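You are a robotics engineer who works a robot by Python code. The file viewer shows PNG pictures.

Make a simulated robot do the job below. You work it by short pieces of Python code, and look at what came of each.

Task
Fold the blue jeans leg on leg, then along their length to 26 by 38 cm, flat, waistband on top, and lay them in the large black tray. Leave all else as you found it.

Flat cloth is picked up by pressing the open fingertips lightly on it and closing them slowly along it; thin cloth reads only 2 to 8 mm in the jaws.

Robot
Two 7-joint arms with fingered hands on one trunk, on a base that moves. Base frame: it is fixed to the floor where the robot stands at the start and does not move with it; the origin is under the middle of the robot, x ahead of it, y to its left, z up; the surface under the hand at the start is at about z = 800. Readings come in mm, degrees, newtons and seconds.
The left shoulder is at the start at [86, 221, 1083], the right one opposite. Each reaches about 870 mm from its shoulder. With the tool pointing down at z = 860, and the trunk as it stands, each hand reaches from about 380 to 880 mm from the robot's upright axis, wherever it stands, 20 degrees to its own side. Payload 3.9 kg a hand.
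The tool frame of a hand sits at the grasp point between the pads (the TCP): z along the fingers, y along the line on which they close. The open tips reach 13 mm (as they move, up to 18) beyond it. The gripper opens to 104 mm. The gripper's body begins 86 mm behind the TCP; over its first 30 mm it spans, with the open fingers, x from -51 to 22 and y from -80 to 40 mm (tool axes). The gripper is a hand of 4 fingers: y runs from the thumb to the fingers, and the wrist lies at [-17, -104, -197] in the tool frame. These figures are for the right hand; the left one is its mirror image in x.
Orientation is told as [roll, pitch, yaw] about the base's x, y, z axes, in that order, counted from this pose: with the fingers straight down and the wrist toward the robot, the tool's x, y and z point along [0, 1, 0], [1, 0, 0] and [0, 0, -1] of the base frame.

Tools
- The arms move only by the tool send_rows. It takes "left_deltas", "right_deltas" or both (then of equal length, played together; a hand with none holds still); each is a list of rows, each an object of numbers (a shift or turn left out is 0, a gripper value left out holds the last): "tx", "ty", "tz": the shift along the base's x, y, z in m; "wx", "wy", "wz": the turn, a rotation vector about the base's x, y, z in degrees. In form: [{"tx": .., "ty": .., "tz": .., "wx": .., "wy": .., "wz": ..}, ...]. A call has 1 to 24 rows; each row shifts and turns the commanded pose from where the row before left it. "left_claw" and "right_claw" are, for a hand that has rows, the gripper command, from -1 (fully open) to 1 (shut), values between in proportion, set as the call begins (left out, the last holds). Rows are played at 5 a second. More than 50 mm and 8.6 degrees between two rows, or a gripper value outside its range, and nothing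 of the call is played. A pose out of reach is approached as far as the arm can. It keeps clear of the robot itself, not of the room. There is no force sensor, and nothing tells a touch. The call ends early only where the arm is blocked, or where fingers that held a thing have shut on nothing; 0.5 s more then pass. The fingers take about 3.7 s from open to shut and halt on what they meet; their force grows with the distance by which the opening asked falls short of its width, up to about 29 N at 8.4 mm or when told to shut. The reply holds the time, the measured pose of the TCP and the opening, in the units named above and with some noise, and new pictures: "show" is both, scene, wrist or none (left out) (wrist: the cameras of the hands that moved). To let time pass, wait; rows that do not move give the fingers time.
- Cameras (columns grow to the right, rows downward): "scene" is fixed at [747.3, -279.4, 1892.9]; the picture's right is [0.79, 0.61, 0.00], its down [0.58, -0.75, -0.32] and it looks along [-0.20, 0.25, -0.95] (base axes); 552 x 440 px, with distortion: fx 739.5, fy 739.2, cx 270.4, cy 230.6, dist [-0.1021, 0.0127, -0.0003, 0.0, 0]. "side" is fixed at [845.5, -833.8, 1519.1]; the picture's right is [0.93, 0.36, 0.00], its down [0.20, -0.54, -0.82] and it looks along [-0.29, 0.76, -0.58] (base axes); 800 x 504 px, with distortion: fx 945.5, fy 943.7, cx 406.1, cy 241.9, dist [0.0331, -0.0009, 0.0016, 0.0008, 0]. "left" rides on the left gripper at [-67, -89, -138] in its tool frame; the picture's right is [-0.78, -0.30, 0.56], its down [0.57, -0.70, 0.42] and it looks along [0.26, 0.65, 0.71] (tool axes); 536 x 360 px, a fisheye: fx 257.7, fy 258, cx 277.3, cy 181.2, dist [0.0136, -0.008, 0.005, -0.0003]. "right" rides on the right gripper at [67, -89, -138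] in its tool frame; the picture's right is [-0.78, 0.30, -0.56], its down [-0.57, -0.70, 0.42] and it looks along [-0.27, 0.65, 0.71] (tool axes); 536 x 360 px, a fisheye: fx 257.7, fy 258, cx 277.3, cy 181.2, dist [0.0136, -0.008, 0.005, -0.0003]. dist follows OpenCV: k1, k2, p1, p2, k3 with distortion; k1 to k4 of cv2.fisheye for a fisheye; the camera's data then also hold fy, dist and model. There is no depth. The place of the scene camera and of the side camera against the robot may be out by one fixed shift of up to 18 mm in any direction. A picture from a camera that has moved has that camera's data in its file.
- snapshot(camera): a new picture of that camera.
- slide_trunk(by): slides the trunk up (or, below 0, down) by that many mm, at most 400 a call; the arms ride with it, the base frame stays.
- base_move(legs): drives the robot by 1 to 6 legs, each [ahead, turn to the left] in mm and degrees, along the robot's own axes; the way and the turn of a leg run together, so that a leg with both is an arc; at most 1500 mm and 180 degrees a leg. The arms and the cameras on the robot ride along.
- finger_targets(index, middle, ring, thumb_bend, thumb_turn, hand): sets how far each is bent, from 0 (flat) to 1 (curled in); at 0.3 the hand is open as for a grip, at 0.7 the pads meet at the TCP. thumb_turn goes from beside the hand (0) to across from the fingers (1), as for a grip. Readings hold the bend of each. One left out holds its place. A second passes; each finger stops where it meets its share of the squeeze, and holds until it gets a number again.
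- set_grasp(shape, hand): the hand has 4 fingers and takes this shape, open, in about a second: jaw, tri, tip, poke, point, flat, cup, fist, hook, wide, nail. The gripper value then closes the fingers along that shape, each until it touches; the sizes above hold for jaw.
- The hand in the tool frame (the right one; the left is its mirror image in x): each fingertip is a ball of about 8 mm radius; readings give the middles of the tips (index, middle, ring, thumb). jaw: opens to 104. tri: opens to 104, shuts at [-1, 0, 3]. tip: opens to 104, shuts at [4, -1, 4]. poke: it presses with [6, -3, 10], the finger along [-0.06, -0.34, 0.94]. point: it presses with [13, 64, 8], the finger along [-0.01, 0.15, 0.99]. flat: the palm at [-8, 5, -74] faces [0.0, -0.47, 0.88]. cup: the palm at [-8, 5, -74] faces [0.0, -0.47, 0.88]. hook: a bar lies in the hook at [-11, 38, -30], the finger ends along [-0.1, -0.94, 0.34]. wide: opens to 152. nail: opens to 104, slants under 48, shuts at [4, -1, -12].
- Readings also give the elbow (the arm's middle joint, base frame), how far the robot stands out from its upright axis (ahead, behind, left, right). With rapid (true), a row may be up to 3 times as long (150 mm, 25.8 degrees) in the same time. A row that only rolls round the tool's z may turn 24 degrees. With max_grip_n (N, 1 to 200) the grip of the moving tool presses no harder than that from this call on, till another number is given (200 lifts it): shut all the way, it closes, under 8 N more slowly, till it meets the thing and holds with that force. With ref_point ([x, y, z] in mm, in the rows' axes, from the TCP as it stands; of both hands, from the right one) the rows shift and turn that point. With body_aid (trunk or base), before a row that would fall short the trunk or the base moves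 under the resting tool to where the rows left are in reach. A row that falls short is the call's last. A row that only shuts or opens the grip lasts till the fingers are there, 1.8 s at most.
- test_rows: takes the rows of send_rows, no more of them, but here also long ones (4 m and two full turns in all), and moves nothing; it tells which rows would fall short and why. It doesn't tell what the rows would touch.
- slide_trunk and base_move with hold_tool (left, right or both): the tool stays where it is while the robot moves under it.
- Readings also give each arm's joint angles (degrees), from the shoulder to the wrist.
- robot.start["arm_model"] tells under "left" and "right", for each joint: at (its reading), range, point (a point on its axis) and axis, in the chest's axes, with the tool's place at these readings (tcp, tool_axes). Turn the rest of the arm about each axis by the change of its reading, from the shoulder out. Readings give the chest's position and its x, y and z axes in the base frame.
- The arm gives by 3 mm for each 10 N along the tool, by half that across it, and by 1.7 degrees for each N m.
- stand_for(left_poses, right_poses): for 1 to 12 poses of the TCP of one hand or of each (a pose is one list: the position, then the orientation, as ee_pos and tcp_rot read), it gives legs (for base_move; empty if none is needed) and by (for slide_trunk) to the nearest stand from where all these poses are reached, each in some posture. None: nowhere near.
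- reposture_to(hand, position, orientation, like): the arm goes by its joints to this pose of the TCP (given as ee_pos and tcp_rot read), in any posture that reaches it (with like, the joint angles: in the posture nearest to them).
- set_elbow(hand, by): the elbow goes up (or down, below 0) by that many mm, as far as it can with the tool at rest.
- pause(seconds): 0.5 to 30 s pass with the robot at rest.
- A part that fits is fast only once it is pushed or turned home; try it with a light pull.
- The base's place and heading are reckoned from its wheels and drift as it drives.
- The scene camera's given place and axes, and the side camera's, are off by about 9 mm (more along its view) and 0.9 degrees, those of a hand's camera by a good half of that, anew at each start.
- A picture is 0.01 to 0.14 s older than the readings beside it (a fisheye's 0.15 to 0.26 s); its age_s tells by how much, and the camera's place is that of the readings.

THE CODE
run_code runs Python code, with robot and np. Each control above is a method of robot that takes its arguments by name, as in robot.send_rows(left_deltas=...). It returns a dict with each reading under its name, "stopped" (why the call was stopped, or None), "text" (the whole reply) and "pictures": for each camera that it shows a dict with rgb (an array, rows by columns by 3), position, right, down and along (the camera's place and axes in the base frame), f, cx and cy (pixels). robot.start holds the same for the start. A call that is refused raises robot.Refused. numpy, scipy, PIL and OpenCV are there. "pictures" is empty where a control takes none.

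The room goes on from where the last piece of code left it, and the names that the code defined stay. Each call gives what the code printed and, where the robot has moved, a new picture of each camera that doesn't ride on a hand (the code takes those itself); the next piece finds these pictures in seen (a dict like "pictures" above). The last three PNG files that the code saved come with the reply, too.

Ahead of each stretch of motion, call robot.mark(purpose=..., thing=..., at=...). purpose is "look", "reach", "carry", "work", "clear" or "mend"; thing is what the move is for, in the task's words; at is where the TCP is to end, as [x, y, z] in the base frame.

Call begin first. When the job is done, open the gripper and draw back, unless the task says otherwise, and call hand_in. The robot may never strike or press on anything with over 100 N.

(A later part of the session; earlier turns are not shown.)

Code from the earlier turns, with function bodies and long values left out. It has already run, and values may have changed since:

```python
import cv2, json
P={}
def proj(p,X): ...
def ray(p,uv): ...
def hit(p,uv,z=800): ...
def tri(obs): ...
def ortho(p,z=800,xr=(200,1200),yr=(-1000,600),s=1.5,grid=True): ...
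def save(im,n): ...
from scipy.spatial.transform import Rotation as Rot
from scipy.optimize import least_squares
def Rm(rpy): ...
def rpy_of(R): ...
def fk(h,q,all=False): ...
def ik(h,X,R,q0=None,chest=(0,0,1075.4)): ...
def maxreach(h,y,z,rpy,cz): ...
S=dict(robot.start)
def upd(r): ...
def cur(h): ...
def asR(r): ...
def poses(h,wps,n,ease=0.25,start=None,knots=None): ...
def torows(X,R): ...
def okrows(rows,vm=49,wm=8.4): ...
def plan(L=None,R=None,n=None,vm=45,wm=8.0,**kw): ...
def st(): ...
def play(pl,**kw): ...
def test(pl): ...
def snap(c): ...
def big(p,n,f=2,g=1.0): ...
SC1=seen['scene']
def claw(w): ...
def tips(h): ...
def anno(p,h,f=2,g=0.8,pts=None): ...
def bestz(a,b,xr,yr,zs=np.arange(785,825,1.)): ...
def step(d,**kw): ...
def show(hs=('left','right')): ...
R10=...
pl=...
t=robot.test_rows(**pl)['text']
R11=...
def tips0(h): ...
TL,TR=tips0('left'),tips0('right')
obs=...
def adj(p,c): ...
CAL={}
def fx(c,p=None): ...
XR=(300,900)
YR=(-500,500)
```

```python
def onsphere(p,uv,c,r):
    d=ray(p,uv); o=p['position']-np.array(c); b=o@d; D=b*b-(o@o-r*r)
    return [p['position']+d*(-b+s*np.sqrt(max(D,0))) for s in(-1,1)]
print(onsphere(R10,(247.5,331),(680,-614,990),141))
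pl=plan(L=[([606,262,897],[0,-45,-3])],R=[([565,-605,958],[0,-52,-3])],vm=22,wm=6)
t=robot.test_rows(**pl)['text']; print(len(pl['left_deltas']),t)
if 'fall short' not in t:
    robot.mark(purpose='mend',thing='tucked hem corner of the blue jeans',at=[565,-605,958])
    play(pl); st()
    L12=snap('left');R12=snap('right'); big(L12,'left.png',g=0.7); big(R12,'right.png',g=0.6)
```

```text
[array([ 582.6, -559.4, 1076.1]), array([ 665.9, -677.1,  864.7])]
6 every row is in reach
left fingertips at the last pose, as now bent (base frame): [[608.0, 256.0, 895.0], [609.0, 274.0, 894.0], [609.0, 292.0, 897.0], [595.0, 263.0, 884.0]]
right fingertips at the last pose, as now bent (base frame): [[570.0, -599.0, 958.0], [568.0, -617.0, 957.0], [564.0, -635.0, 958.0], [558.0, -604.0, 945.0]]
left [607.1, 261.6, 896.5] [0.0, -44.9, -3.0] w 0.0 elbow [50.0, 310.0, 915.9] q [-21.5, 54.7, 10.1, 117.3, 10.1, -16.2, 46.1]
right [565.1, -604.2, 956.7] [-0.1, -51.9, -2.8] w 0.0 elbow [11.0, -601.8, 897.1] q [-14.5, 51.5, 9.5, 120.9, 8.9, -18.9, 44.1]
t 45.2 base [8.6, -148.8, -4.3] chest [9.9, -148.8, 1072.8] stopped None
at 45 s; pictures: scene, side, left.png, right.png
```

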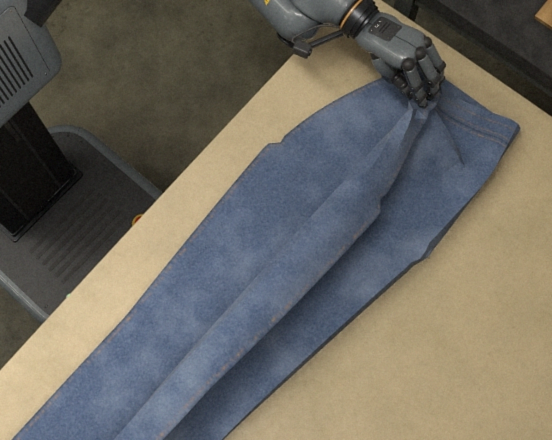

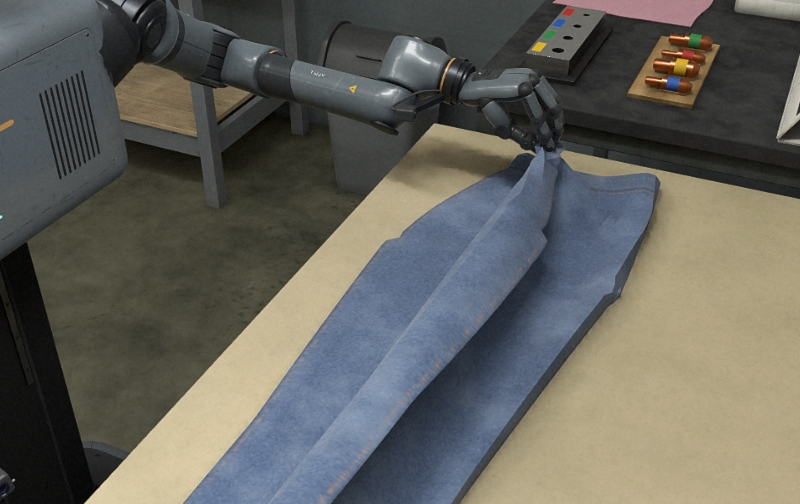

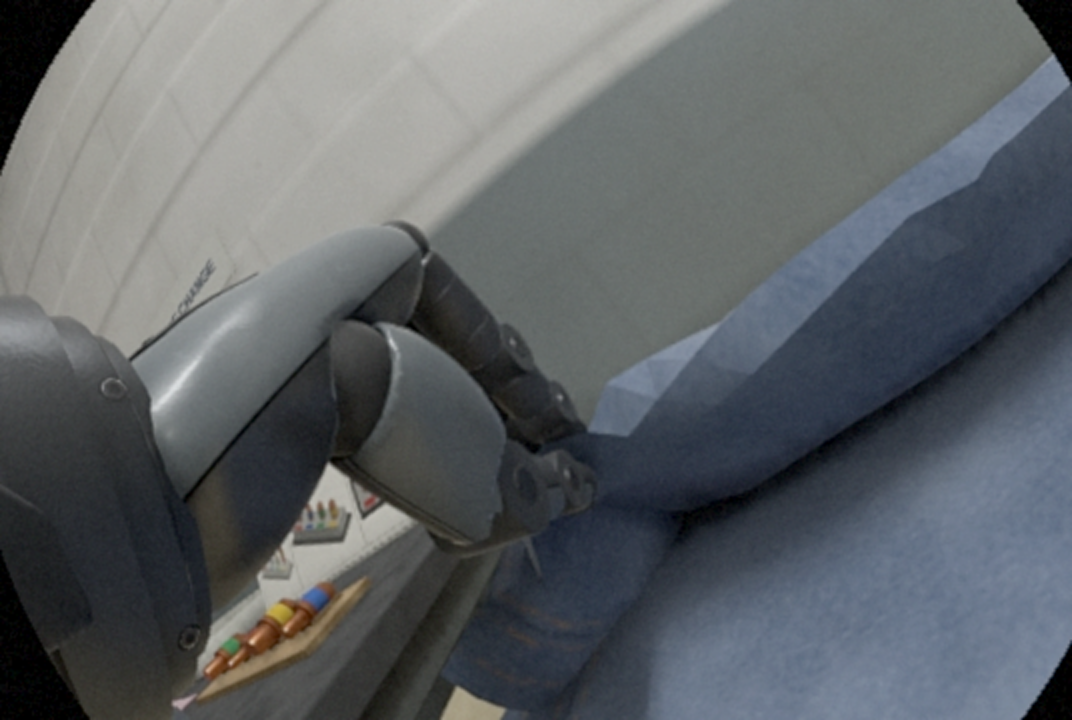

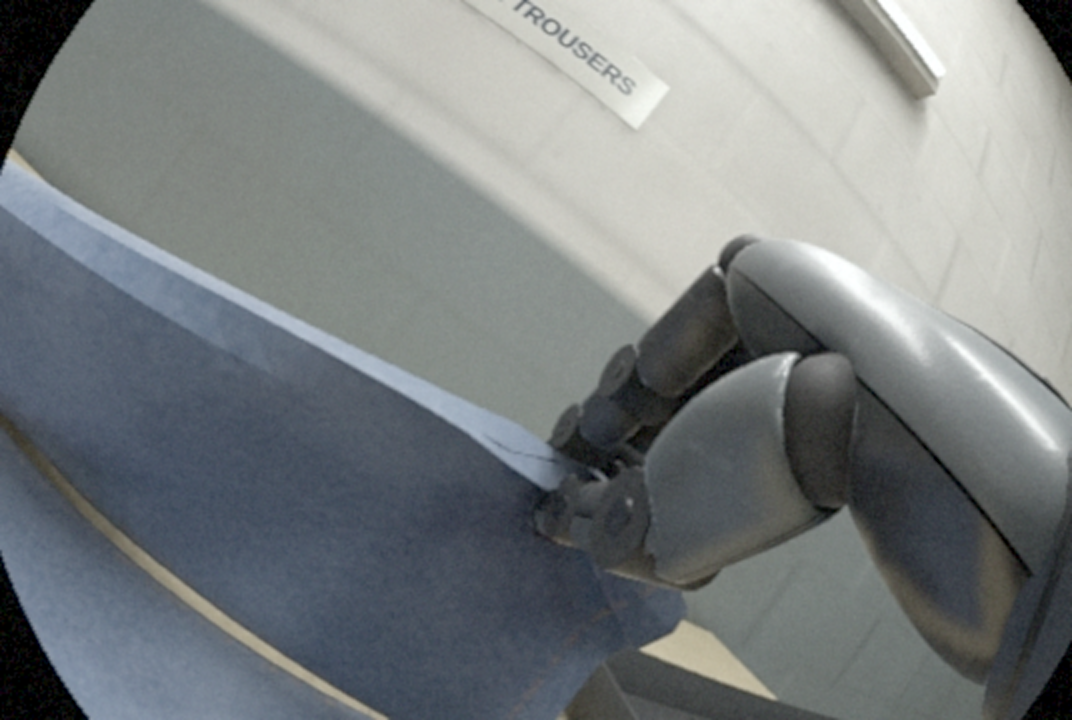

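```python
pl=plan(L=[([606,262,896],[0,-45,-3]),([600,262,888],[0,-44,-3]),([588,263,868],[0,-43,-3]),([578,264,848],[0,-42,-3])],
        R=[([586,-605,941],[0,-52,-3]),([552,-603,932],[0,-52,-3]),([505,-600,898],[0,-50,-3]),([468,-598,850],[0,-48,-3])],vm=20,knots=[.2,.42,.72,1])
t=robot.test_rows(**pl)['text']; print(len(pl['left_deltas']),t)
if 'fall short' not in t:
    robot.mark(purpose='work',thing='fold the blue jeans leg on leg',at=[468,-598,850])
    play(pl); st()
    L13=snap('left');R13=snap('right'); big(L13,'left.png',g=0.7); big(R13,'right.png',g=0.6)
    save(ortho(fx('scene',snap('scene')),810,XR,YR,1.0),'o1.png')
```

```text
13 every row is in reach
left fingertips at the last pose, as now bent (base frame): [[579.0, 258.0, 847.0], [580.0, 276.0, 845.0], [580.0, 294.0, 848.0], [566.0, 265.0, 836.0]]
right fingertips at the last pose, as now bent (base frame): [[473.0, -593.0, 851.0], [471.0, -611.0, 850.0], [467.0, -628.0, 851.0], [461.0, -598.0, 839.0]]
left [577.4, 263.6, 848.4] [-0.2, -42.0, -2.9] w 0.0 elbow [21.0, 297.8, 909.1] q [-27.0, 50.9, 9.3, 117.9, 8.2, -13.4, 44.1]
right [468.2, -598.6, 850.7] [0.3, -48.1, -3.2] w 0.0 elbow [-91.0, -542.9, 887.0] q [-35.3, 39.4, 10.5, 126.2, 3.3, -6.6, 38.3]
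t 52.4 base [8.6, -148.8, -4.3] chest [9.7, -148.9, 1072.8] stopped None
at 53 s; pictures: scene, side, left.png, right.png, o1.png
```

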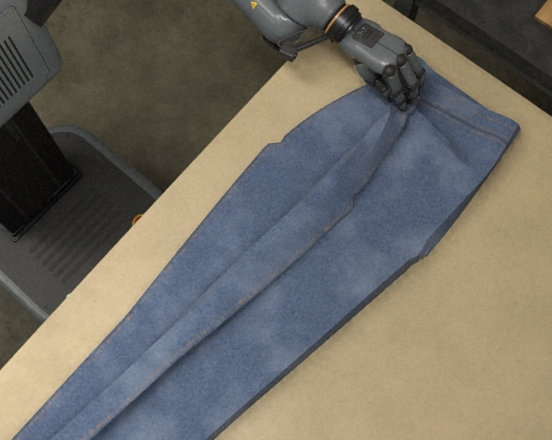

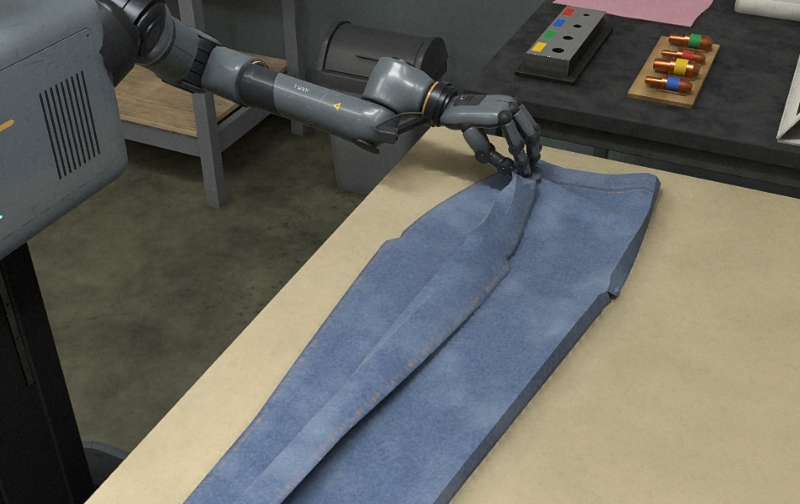

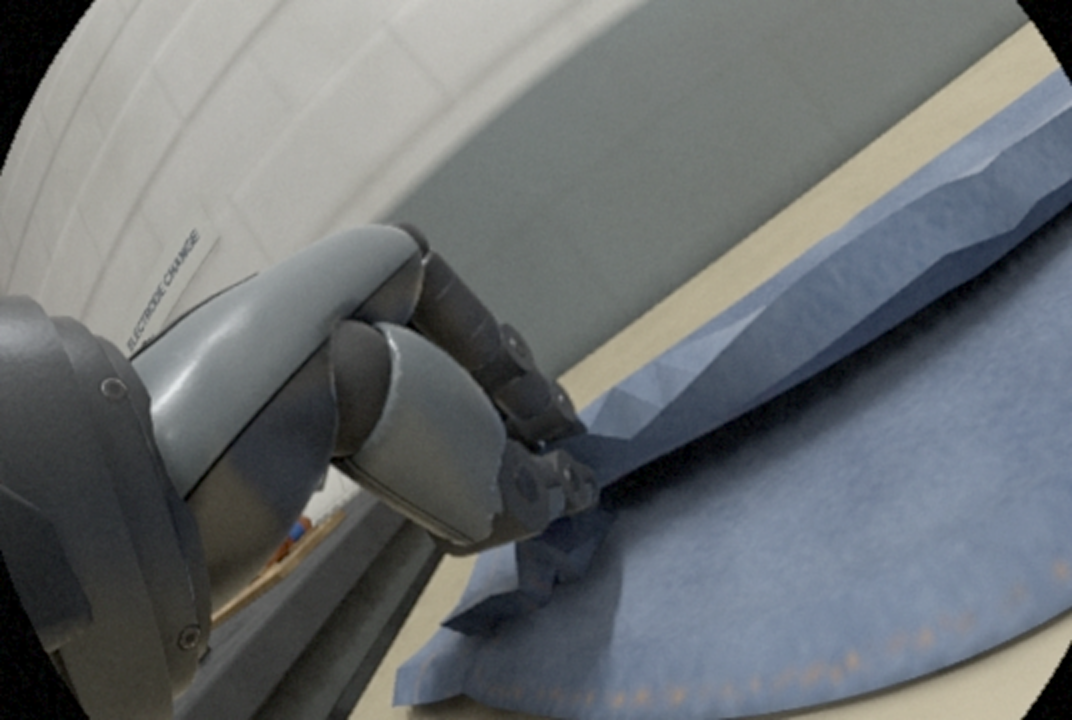

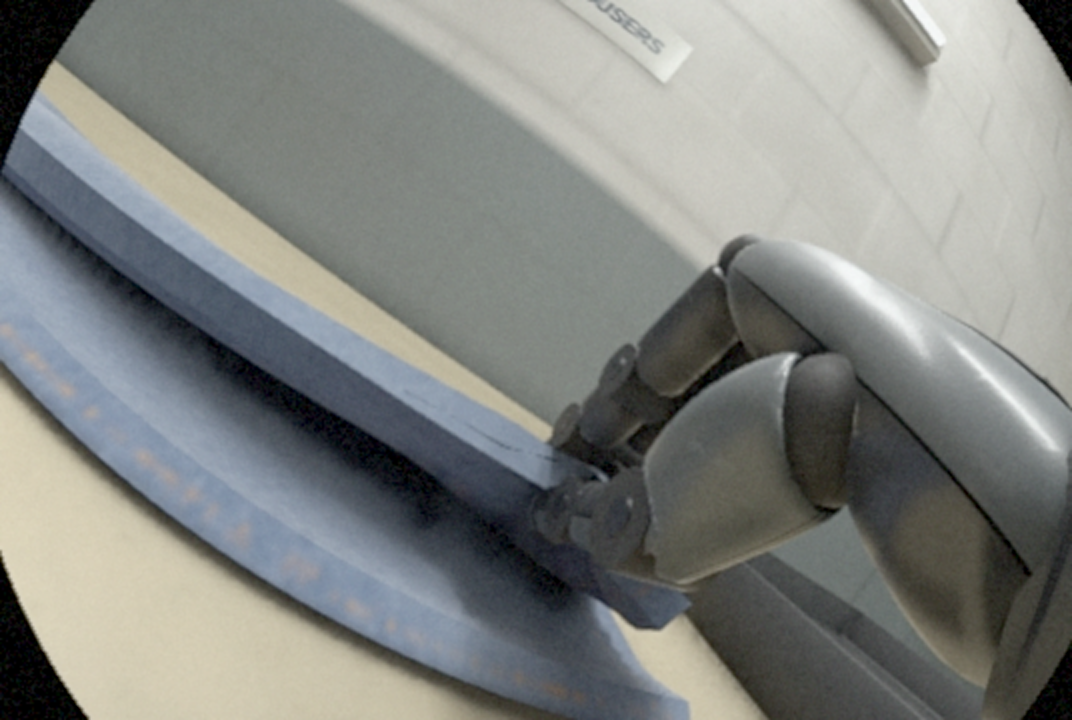

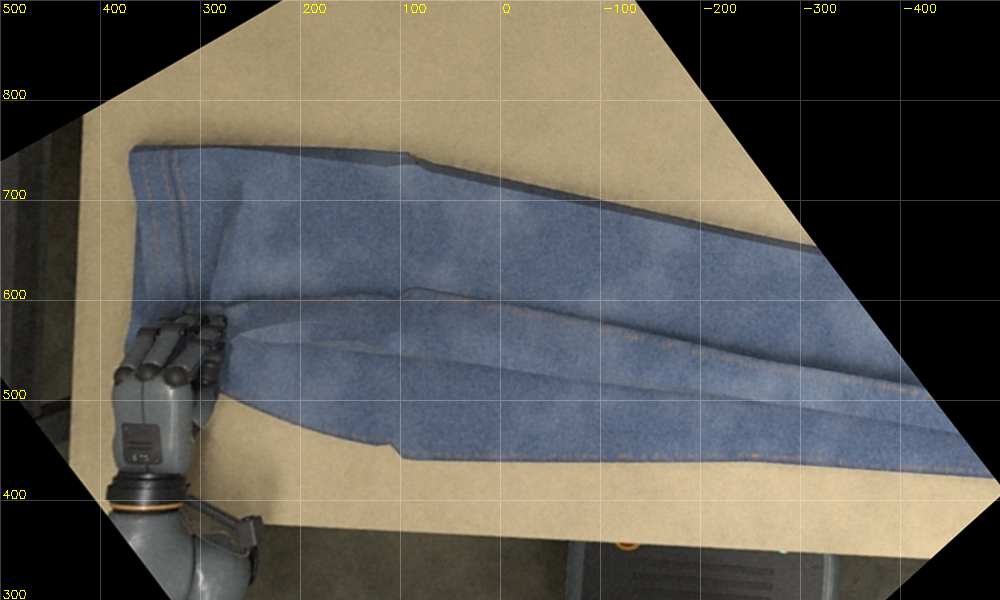

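```python
pl=plan(L=[([549,262,846],[0,-42,-3])],R=[([456,-596,846],[0,-48,-3])],n=4)
play(pl); show()
sc=snap('scene'); A=ortho(fx('scene',sc),810,XR,YR,1.0)
L14=snap('left'); big(L14,'left.png',g=0.7)
save(A,'o1.png')
```

```text
left [548.6, 263.3, 846.2] [0.0, -42.0, -2.9] 0.0 [[-6.9, 0.9, 3.7], [10.8, -0.5, 4.0], [28.8, 1.3, 1.5], [-0.8, -16.0, 1.8]]
right [455.2, -596.1, 846.8] [0.2, -48.0, -3.2] 0.0 [[6.8, 3.2, 3.8], [-10.9, 1.8, 4.5], [-29.3, 0.5, 1.1], [0.8, -13.2, 2.6]]
at 54 s; pictures: scene, side, left.png, o1.png
```

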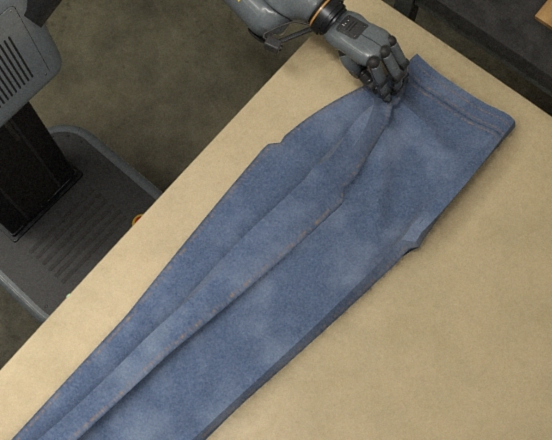

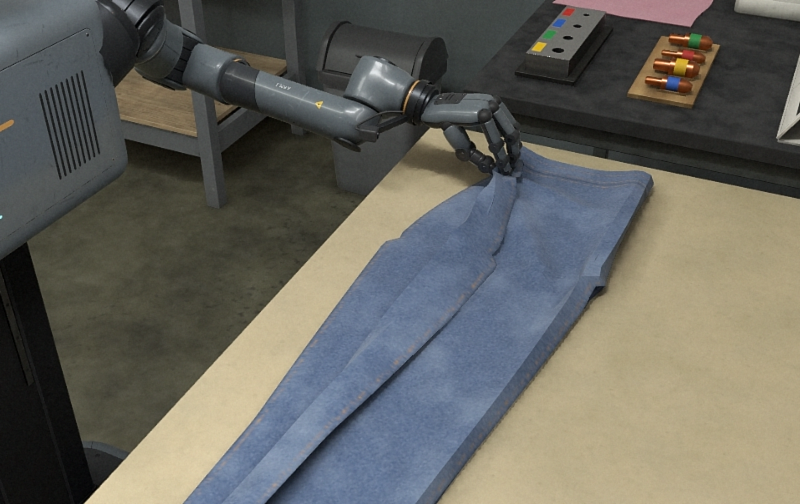

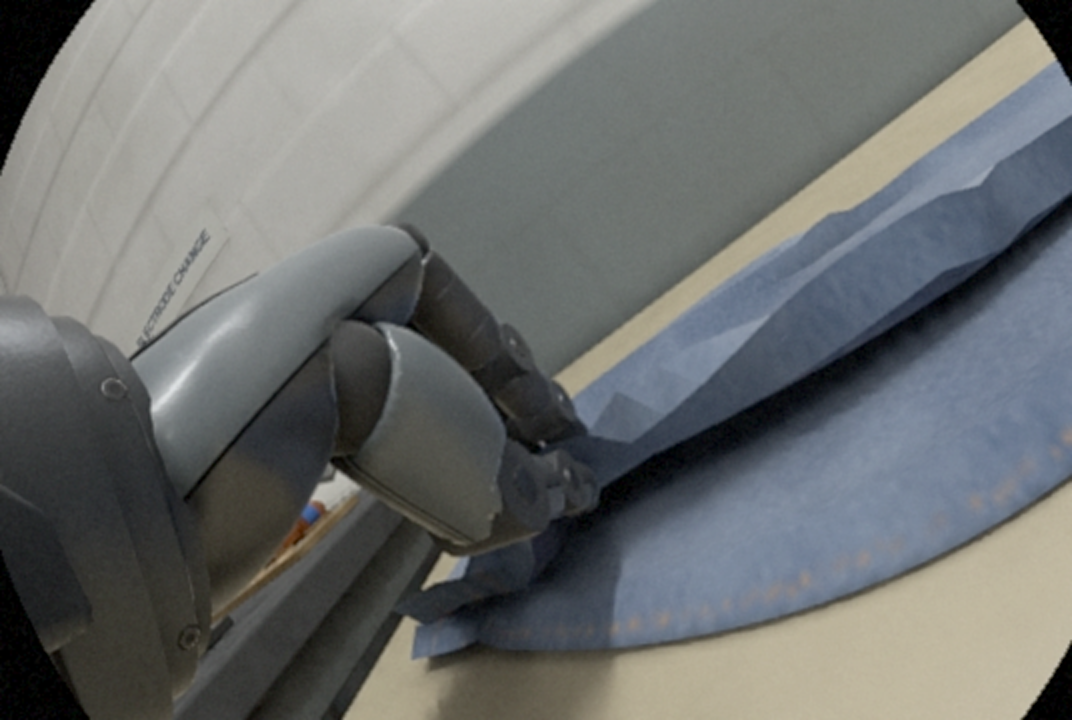

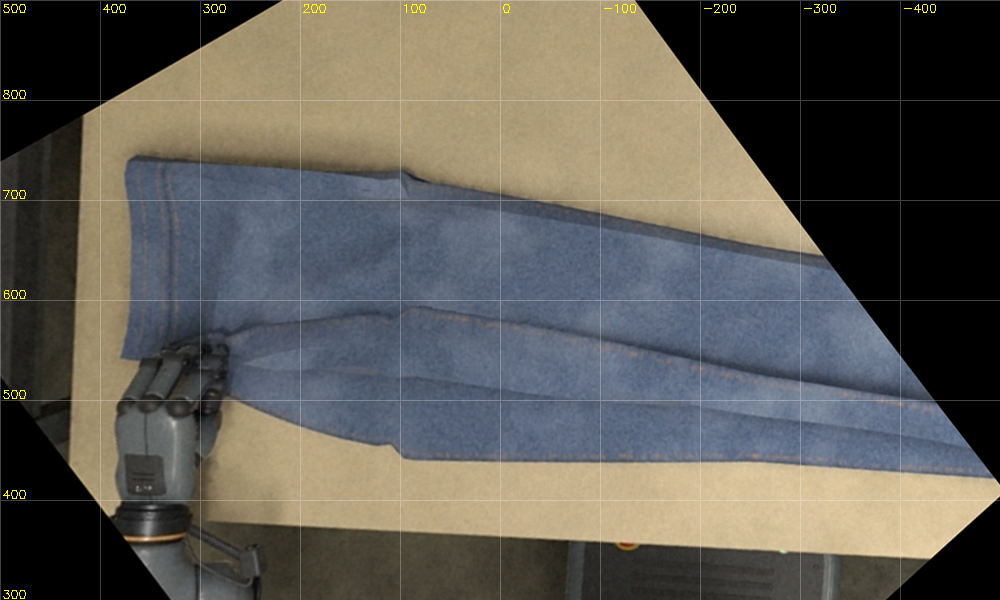

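```python
robot.mark(purpose='clear',thing='blue jeans',at=[455,-590,848])
r=upd(robot.send_rows(left_deltas=[dict(ty=-0.002)]*3+[dict(tz=0.001)]*6,right_deltas=[dict(ty=0.002)]*3+[dict(tz=0.001)]*6,left_claw=claw(48),right_claw=claw(48))); show()
L15=snap('left');R15=snap('right'); big(L15,'left.png',g=0.7); big(R15,'right.png',g=0.6)
save(ortho(fx('scene',snap('scene')),810,XR,YR,1.0),'o1.png')
```

```text
left [548.6, 257.7, 852.1] [0.0, -42.0, -2.8] 48.5 [[-9.6, 31.8, 3.5], [11.2, 32.1, 3.9], [32.4, 32.1, -0.3], [-0.7, -33.0, 0.8]]
right [455.5, -590.2, 852.0] [0.2, -48.0, -3.2] 47.7 [[10.0, 32.5, 4.1], [-11.7, 31.5, 4.2], [-32.1, 31.7, 0.5], [0.5, -32.9, 3.1]]
at 56 s; pictures: scene, side, left.png, right.png, o1.png
```

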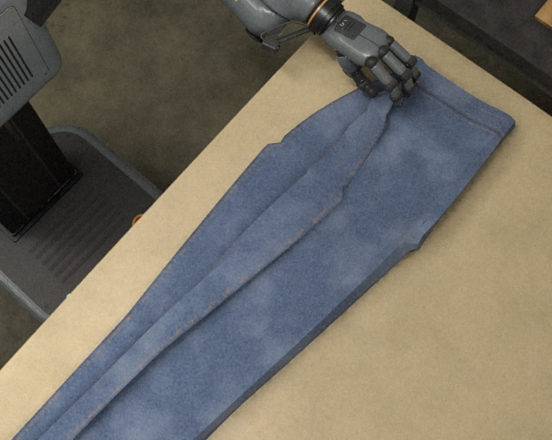

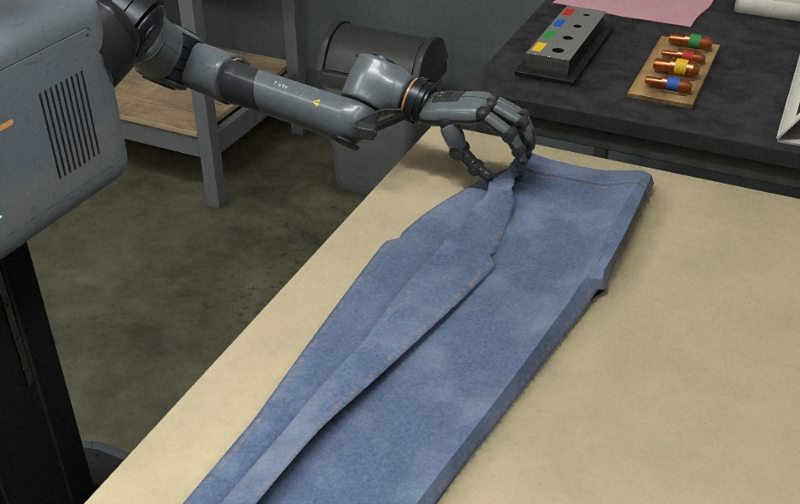

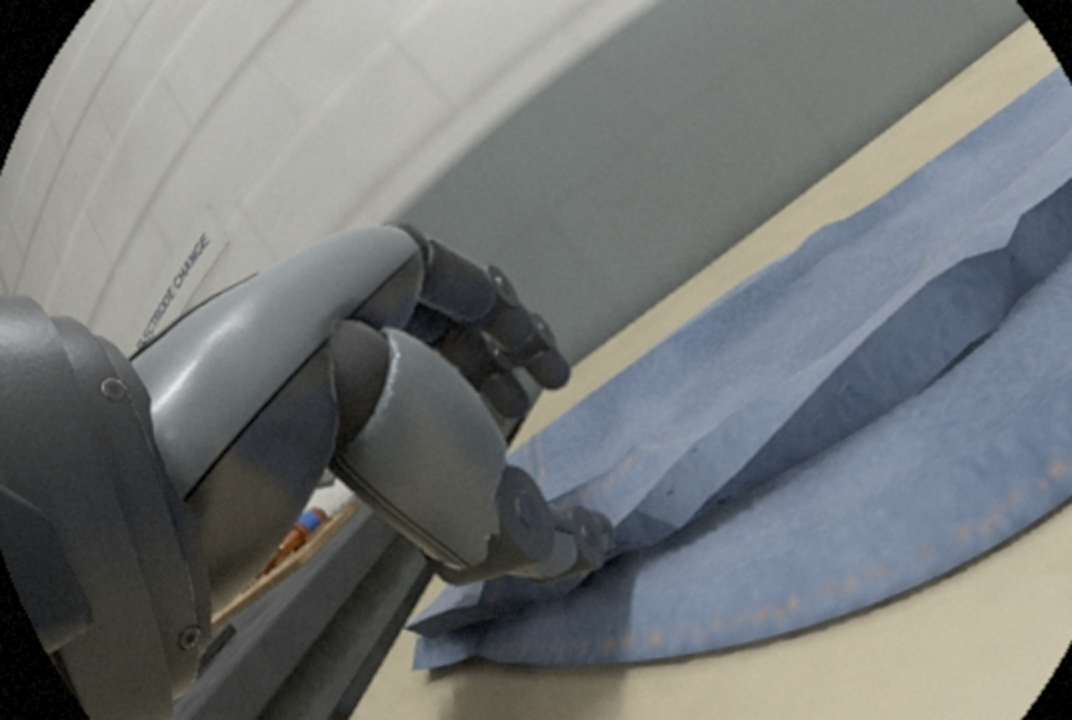

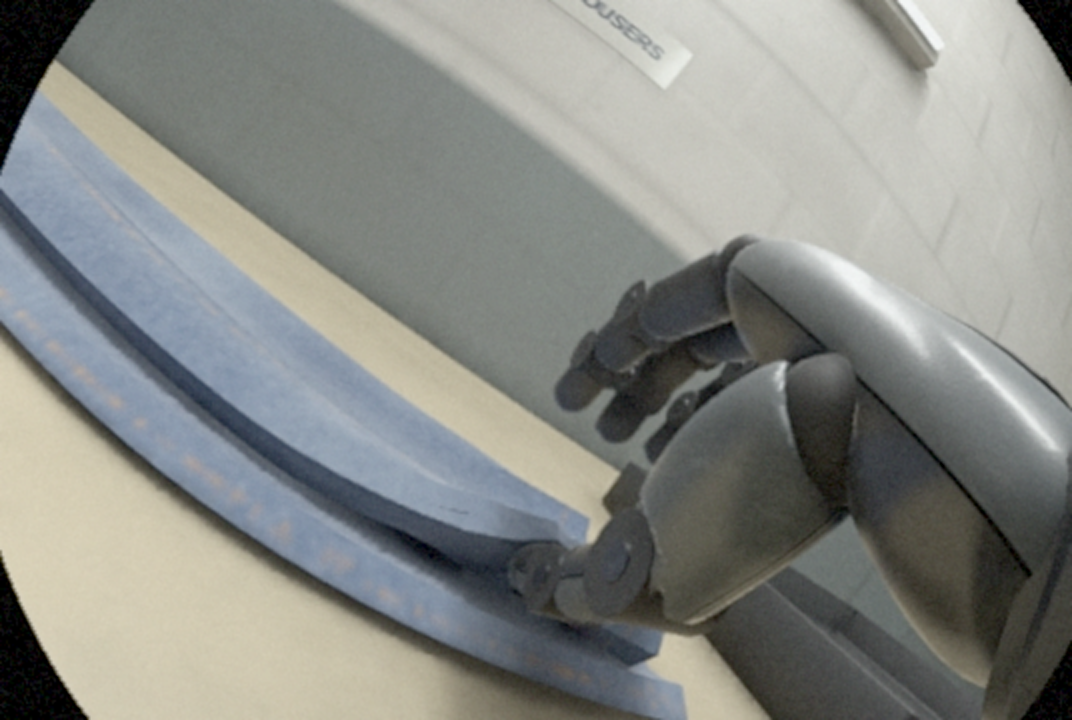

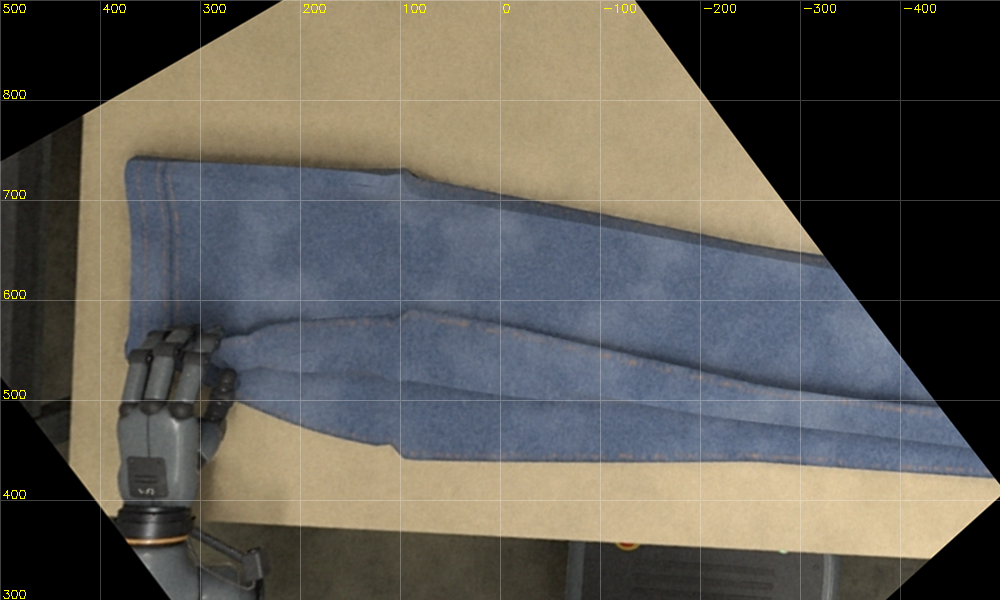

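```python
Lw=[([535,235,895],[0,-25,-3]),([548,140,885],[0,4,-3]),([556,90,834],[0,13,-3])]
Rw=[([445,-550,900],[0,-32,-3]),([480,-330,895],[0,2,-5]),([497,-225,835],[0,13,-8])]
pl=plan(L=Lw,R=Rw,knots=[.25,.7,1]); 
t=robot.test_rows(**pl)['text']; print(len(pl['left_deltas']),t)
test(plan(L=Lw+[([400,95,834],[0,13,-3])],R=Rw+[([385,-235,835],[0,13,-8])],knots=[.2,.5,.7,1]))
```

```text
16 right hand would fall short: row 9, 10, 11, 12, 13, 14, 15, 16 (row 9: joint 5, 7 at its end (1 is at the shoulder); short by 23.0 mm and 3.0 degrees; another posture of the arm reaches the last pose; with body_aid the robot looks for a place from which the rows are in reach)
left fingertips at the last pose, as now bent (base frame): [[585.0, 79.0, 823.0], [586.0, 100.0, 823.0], [589.0, 120.0, 827.0], [523.0, 92.0, 839.0]]
right fingertips at the last pose, as now bent (base frame): [[528.0, -220.0, 824.0], [525.0, -241.0, 825.0], [523.0, -262.0, 828.0], [464.0, -221.0, 840.0]]
25 rows: left hand would fall short: row 12, 13 (row 12: joint 1, 4 at its end (1 is at the shoulder); short by 26.0 mm and 0.0 degrees; another posture of the arm reaches the last pose; with body_aid the robot looks for a place from which the rows are in reach)
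right hand would fall short: row 6, 7, 8, 9, 10, 11, 12, 13 (row 6: joint 5, 7 at its end (1 is at the shoulder); short by 70.0 mm and 10.0 degrees; another posture of the arm reaches the last pose; with body_aid the robot looks for a place from which the rows are in reach)
left fingertips at the last pose, as now bent (base frame): [[429.0, 83.0, 823.0], [430.0, 104.0, 823.0], [433.0, 125.0, 827.0], [367.0, 97.0, 839.0]]
right fingertips at the last pose, as now bent (base frame): [[416.0, -230.0, 824.0], [413.0, -251.0, 824.0], [411.0, -272.0, 827.0], [352.0, -231.0, 840.0]]
at 56 s; pictures: scene, side
```

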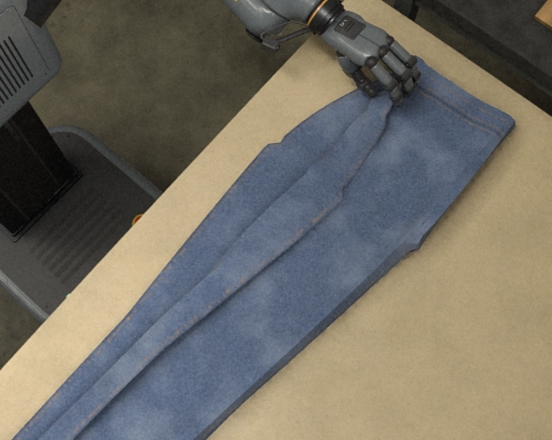

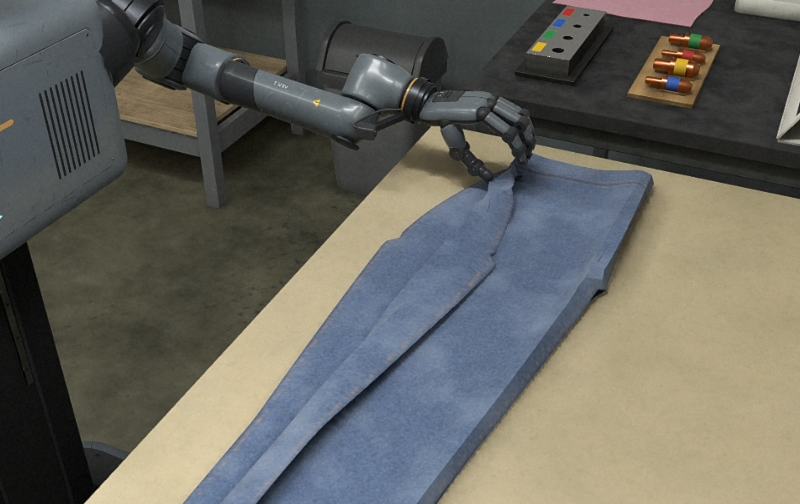

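```python
def short(pl):
    n=len(next(iter(pl.values())))
    if n>24:
        k=int(np.ceil(n/24)); q={}
        for h,v in pl.items():
            o=[]
            for i in range(0,n,k):
                g=v[i:i+k]; Rr=Rot.identity()
                for r in g: Rr=Rot.from_rotvec([r['wx'],r['wy'],r['wz']],degrees=True)*Rr
                w=Rr.as_rotvec(degrees=True)
                o.append(dict(tx=sum(r['tx'] for r in g),ty=sum(r['ty'] for r in g),tz=sum(r['tz'] for r in g),wx=float(w[0]),wy=float(w[1]),wz=float(w[2])))
            q[h]=o
        pl=q
    t=robot.test_rows(**pl)['text']
    return n,[l[:150] for l in t.split('\n') if 'fingertips' not in l]
for mid in ([([450,-585,885],[0,-22,-3]),([480,-450,900],[0,3,-5])],[([460,-580,890],[0,-15,-3]),([500,-400,900],[0,10,-5])]):
  for yy in (-225,-260):
    Rw=mid+[([495,yy,835],[0,13,-8])]
    print('R',yy,short(plan(R=Rw+[([385,yy-20,835],[0,13,-8])])))
for pit,yaw,ye in ((13,-3,95),(13,-3,140),(20,-3,95),(13,-20,100),(13,15,100),(20,-15,110)):
    Lw=[([540,250,885],[0,-20,-3]),([552,140,885],[0,pit-5,yaw]),([556,90,834],[0,pit,yaw])]
    print('L',pit,yaw,ye,short(plan(L=Lw+[([400,ye,834],[0,pit,yaw])])))
```

```text
R -225 (24, ['right hand would fall short: row 24 (row 24: joint 4, 6 at its end (1 is at the shoulder); short by 9.0 mm and 0.0 degrees; another posture of the arm'])
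R -260 (22, ['right hand would fall short: row 21, 22 (row 21: joint 4, 6 at its end (1 is at the shoulder); short by 6.0 mm and 0.0 degrees; another posture of the'])
R -225 (25, ['right hand would fall short: row 13 (row 13: joint 4, 6 at its end (1 is at the shoulder); short by 9.0 mm and 0.0 degrees; another posture of the arm'])
R -260 (23, ['right hand would fall short: row 22, 23 (row 22: joint 4, 6 at its end (1 is at the shoulder); short by 6.0 mm and 0.0 degrees; another posture of the'])
L 13 -3 95 (17, ['left hand would fall short: row 16, 17 (row 16: joint 1, 4 at its end (1 is at the shoulder); short by 18.0 mm and 0.0 degrees; another posture of the'])
L 13 -3 140 (17, ['left hand would fall short: row 16, 17 (row 16: joint 1, 4 at its end (1 is at the shoulder); short by 12.0 mm and 0.0 degrees; another posture of the'])
L 20 -3 95 (16, ['left hand would fall short: row 16 (row 16: joint 1, 4 at its end (1 is at the shoulder); short by 12.0 mm and 0.0 degrees; another posture of the arm'])
L 13 -20 100 (16, ['left hand would fall short: row 15, 16 (row 15: joint 4 at its end (1 is at the shoulder); short by 7.0 mm and 0.0 degrees; another posture of the arm'])
L 13 15 100 (16, ['left hand would fall short: row 15, 16 (row 15: joint 1, 4 at its end (1 is at the shoulder); short by 21.0 mm and 0.0 degrees; another posture of the'])
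L 20 -15 110 (19, ['left hand would fall short: row 19 (row 19: joint 1, 4 at its end (1 is at the shoulder); short by 4.0 mm and 0.0 degrees; another posture of the arm '])
at 56 s; pictures: scene, side
```

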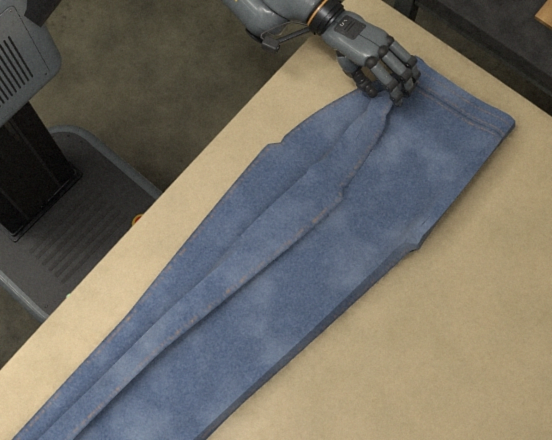

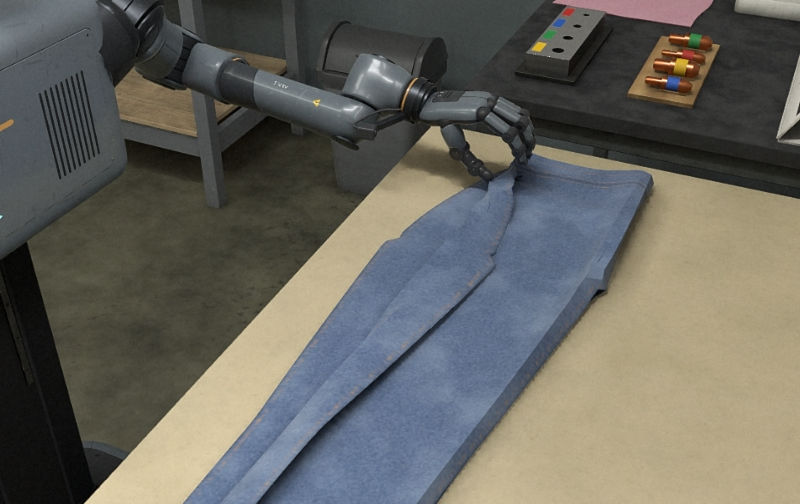

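```python
robot.mark(purpose='clear',thing='blue jeans',at=[395,-586,852])
upd(robot.base_move(legs=[[-62,0]])); st()
Lw=[([500,245,892],[0,-18,-3]),([548,140,888],[0,8,-3]),([556,88,836],[0,13,-3])]
Rw=[([420,-570,895],[0,-18,-3]),([480,-400,895],[0,8,-5]),([492,-240,837],[0,13,-8])]
print(short(plan(L=Lw+[([400,95,834],[0,13,-3])],R=Rw+[([380,-250,835],[0,13,-8])],knots=[.2,.5,.7,1])))
pl=plan(L=Lw,R=Rw,knots=[.28,.68,1]); n,t=short(pl); print(n,t)
if 'fall short' not in str(t):
    robot.mark(purpose='mend',thing='turned-back edge of the top leg',at=[556,88,836])
    play(pl,left_claw=-1,right_claw=-1); st(); print(tips('left'),tips('right'))
    L16=snap('left');R16=snap('right'); big(L16,'left.png',g=0.7); big(R16,'right.png',g=0.6)
```

```text
left [486.7, 262.0, 851.5] [0.4, -42.2, -3.1] w 48.5 elbow [-70.0, 293.0, 910.8] q [-32.9, 48.4, 12.0, 123.1, 6.7, -13.3, 43.5]
right [393.8, -586.4, 851.9] [-0.3, -48.0, -2.7] w 47.7 elbow [-164.8, -530.1, 890.1] q [-37.9, 38.1, 10.8, 128.7, 2.4, -6.7, 37.7]
t 57.8 base [-50.6, -148.0, -4.4] chest [-51.9, -144.6, 1072.9] stopped None
(31, ['every row is in reach'])
17 ['every row is in reach']
left [556.3, 88.1, 837.0] [-0.1, 12.9, -3.0] w 93.9 elbow [214.1, 234.1, 1217.8] q [-61.8, 146.7, 45.6, 103.2, 95.2, -37.1, 53.2]
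right [492.0, -239.2, 837.9] [-0.1, 13.0, -7.9] w 93.7 elbow [236.0, -526.2, 968.1] q [53.3, 42.0, -53.1, 113.8, 46.1, -95.9, 73.3]
t 62.1 base [-50.5, -148.0, -4.4] chest [-52.3, -144.4, 1072.8] stopped None
[[612.2  72.8 820.6]
 [613.5  95.7 820.6]
 [616.1 120.  822.8]
 [496.9  91.2 850. ]] [[ 549.7 -234.9  821.8]
 [ 546.9 -257.8  820.1]
 [ 545.1 -281.9  824.5]
 [ 433.1 -231.7  850.4]]
at 62 s; pictures: scene, side, left.png, right.png
```

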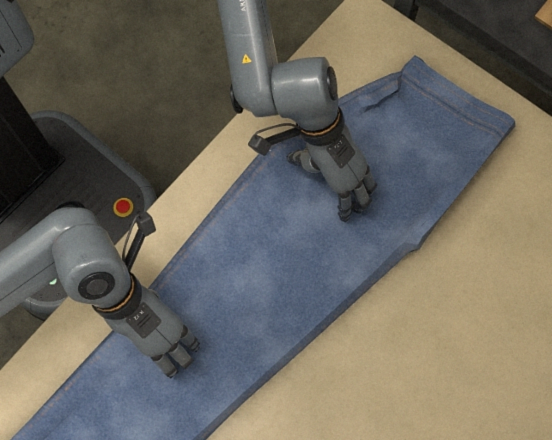

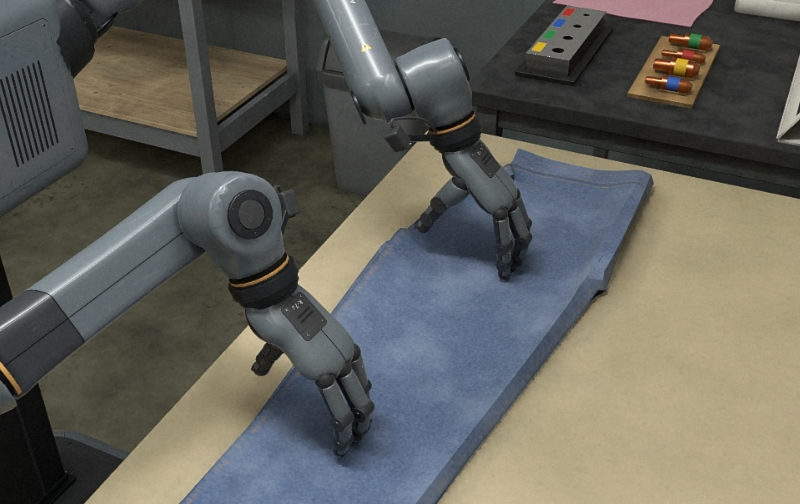

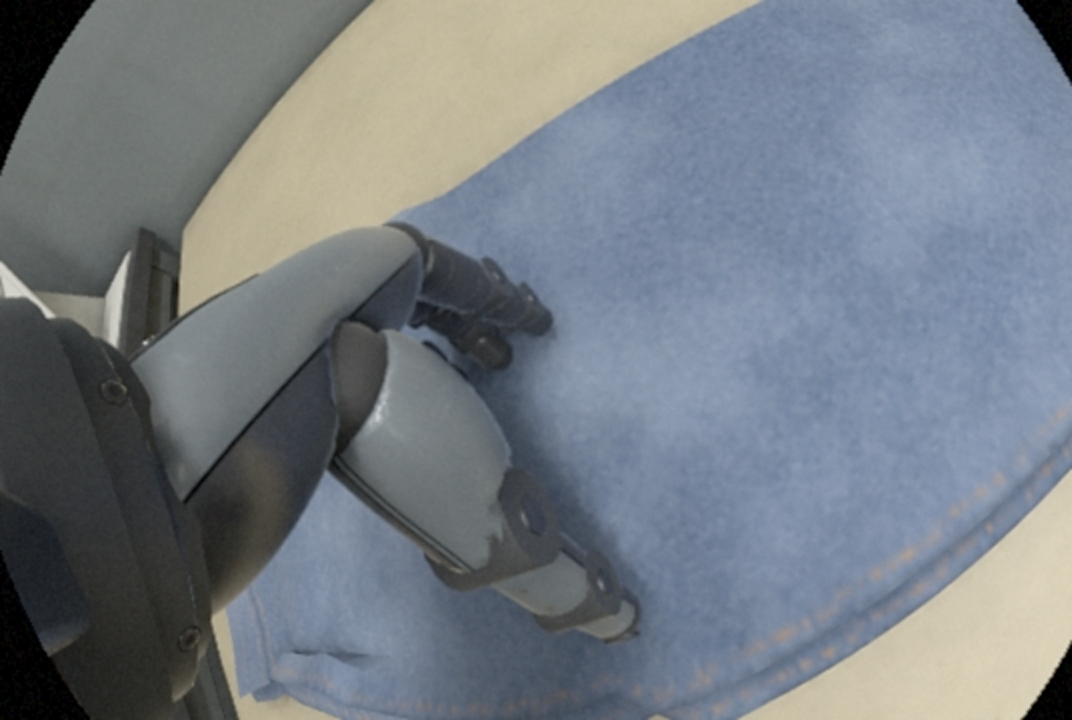

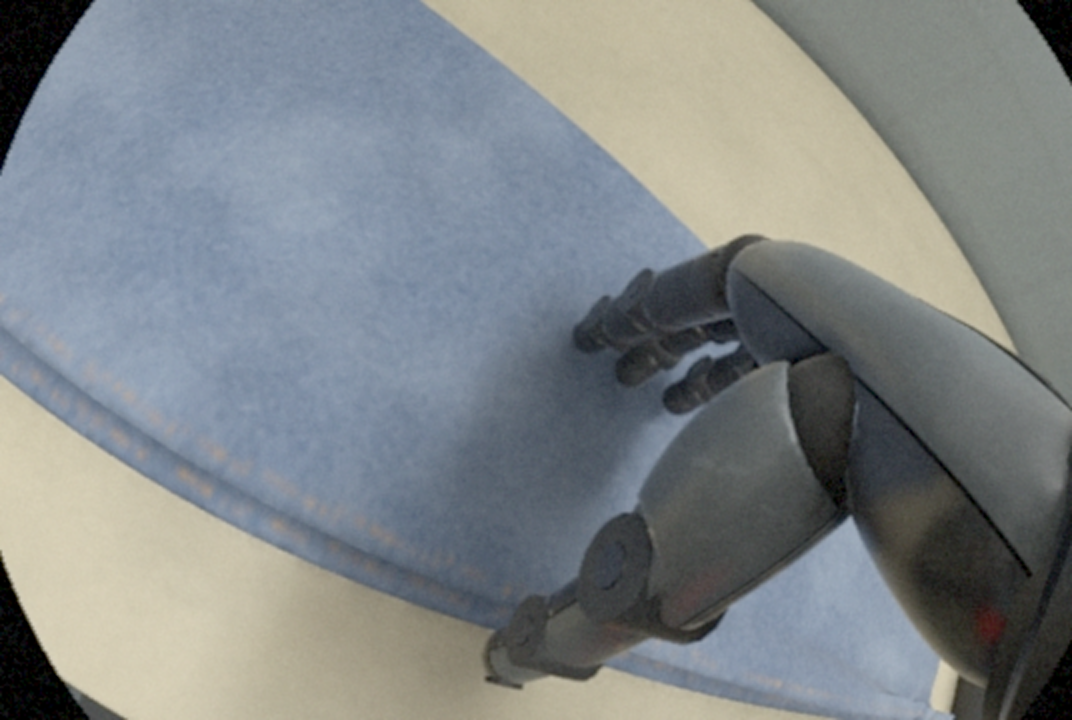

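```python
save(ortho(fx('scene'),808,XR,YR,1.0),'o1.png')
Rw=[([492,-290,895],[0,8,5]),([495,-520,925],[0,0,60]),([498,-635,885],[0,0,87])]
Lw=[([556,120,895],[0,5,-12]),([520,290,935],[-10,0,-60])]
print(short(plan(L=Lw,R=Rw)))
print(short(plan(R=Rw+[([498,-635,814],[0,0,87]),([505,-520,980],[-10,0,87]),([512,-390,1030],[-20,0,87]),([518,-250,950],[-30,0,87]),([522,-160,840],[-35,0,87])])))
for y in (-635,-160):
  for rpy in ([0,0,87],[0,-25,87],[0,25,87]):
    q,e=ik('right',Rot.from_euler('z',4.4,degrees=True).apply(np.array([505,y,820])-[-52,-144,0]),Rot.from_euler('z',4.4,degrees=True).as_matrix()@Rm(rpy),S['right_joint angles']); print(y,rpy,q,round(e,1))
```

```text
(15, ['left hand would fall short: row 14, 15 (row 14: joint 1, 5 at its end (1 is at the shoulder); short by 12.0 mm and 3.0 degrees; another posture of the'])
(47, ['every row is in reach'])
-635 [0, 0, 87] [  49.8   52.9  -14.5   48.5   89.  -106.5  -92.7] 0.0
-635 [0, -25, 87] [  58.8   49.1   -2.4   20.5   90.2 -113.7 -105.8] 23.1
-635 [0, 25, 87] [ 45.9  61.4 -30.7  73.3  82.4 -96.7 -77.7] 0.0
-160 [0, 0, 87] [ 50.8  29.5 -40.7  94.8  78.5 -78.4 -33.5] 0.0
-160 [0, -25, 87] [ 35.3  23.5 -23.1  94.5  86.8 -74.4 -50.3] 0.0
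-160 [0, 25, 87] [ 65.3  23.7 -54.4  86.3  72.3 -90.9 -24. ] 0.0
at 64 s; pictures: scene, side, o1.png
```

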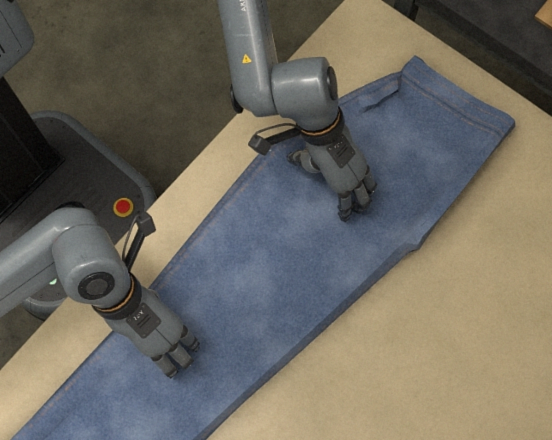

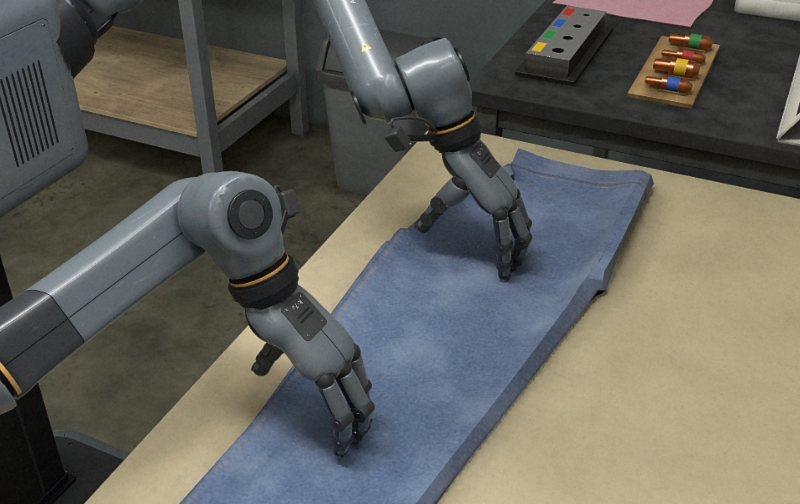

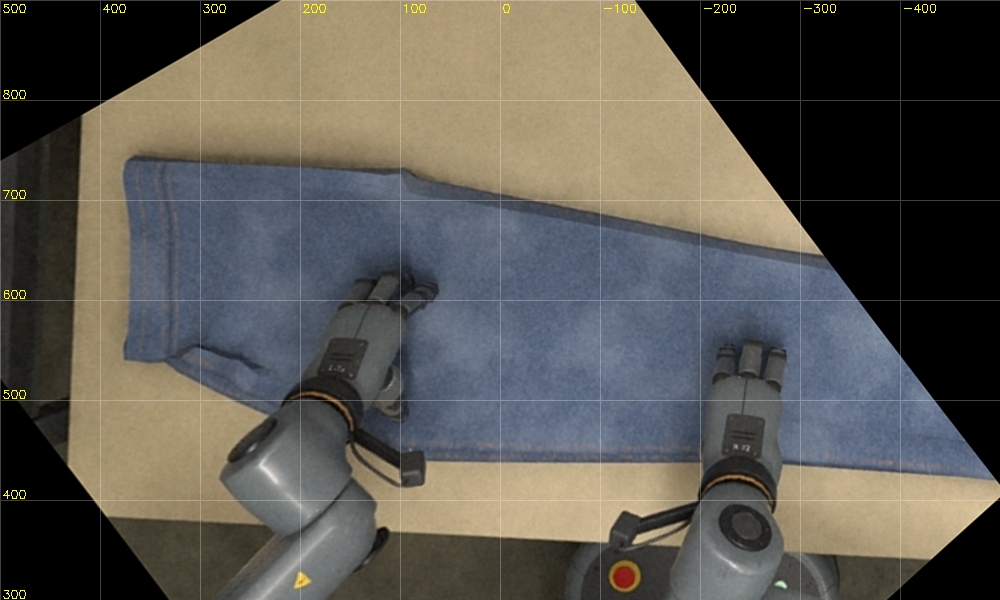

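```python
Rw=[([492,-290,895],[0,8,5]),([495,-520,925],[0,0,60]),([498,-632,872],[0,0,87])]
Lw=[([556,110,895],[0,5,-8]),([545,200,945],[0,-5,-20])]
print(short(plan(R=Rw+[([498,-635,814],[0,0,87]),([503,-540,960],[0,5,87]),([510,-390,1020],[0,15,87]),([516,-260,950],[0,25,87]),([520,-185,845],[0,30,87])])))
pl=plan(L=Lw,R=Rw); n,t=short(pl); print(n,t)
if 'fall short' not in str(t):
    robot.mark(purpose='reach',thing='hems of the blue jeans',at=[498,-632,872])
    play(pl,right_claw=claw(72),left_claw=claw(72)); st(); print(tips('right'))
    R17=snap('right'); save(anno(R17,'right',g=0.7),'right.png')
    save(ortho(R17,806,(350,700),(-750,-350),0.5),'o1.png')
```

```text
(45, ['every row is in reach'])
15 ['every row is in reach']
left [544.2, 200.0, 945.2] [0.0, -4.6, -20.1] w 74.3 elbow [95.9, 330.1, 1187.0] q [-45.4, 115.3, 42.1, 109.7, 102.4, -36.5, 11.2]
right [497.8, -632.6, 871.2] [0.1, -0.5, 87.1] w 73.7 elbow [186.9, -602.0, 1029.8] q [51.6, 61.2, -21.3, 55.0, 101.1, -106.8, -86.9]
t 70.0 base [-50.5, -148.0, -4.4] chest [-52.5, -145.0, 1072.0] stopped None
[[ 488.5 -588.4  867.4]
 [ 511.2 -589.4  867.3]
 [ 533.1 -590.3  872.1]
 [ 495.  -676.6  867.4]]
at 70 s; pictures: scene, side, right.png, o1.png
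```

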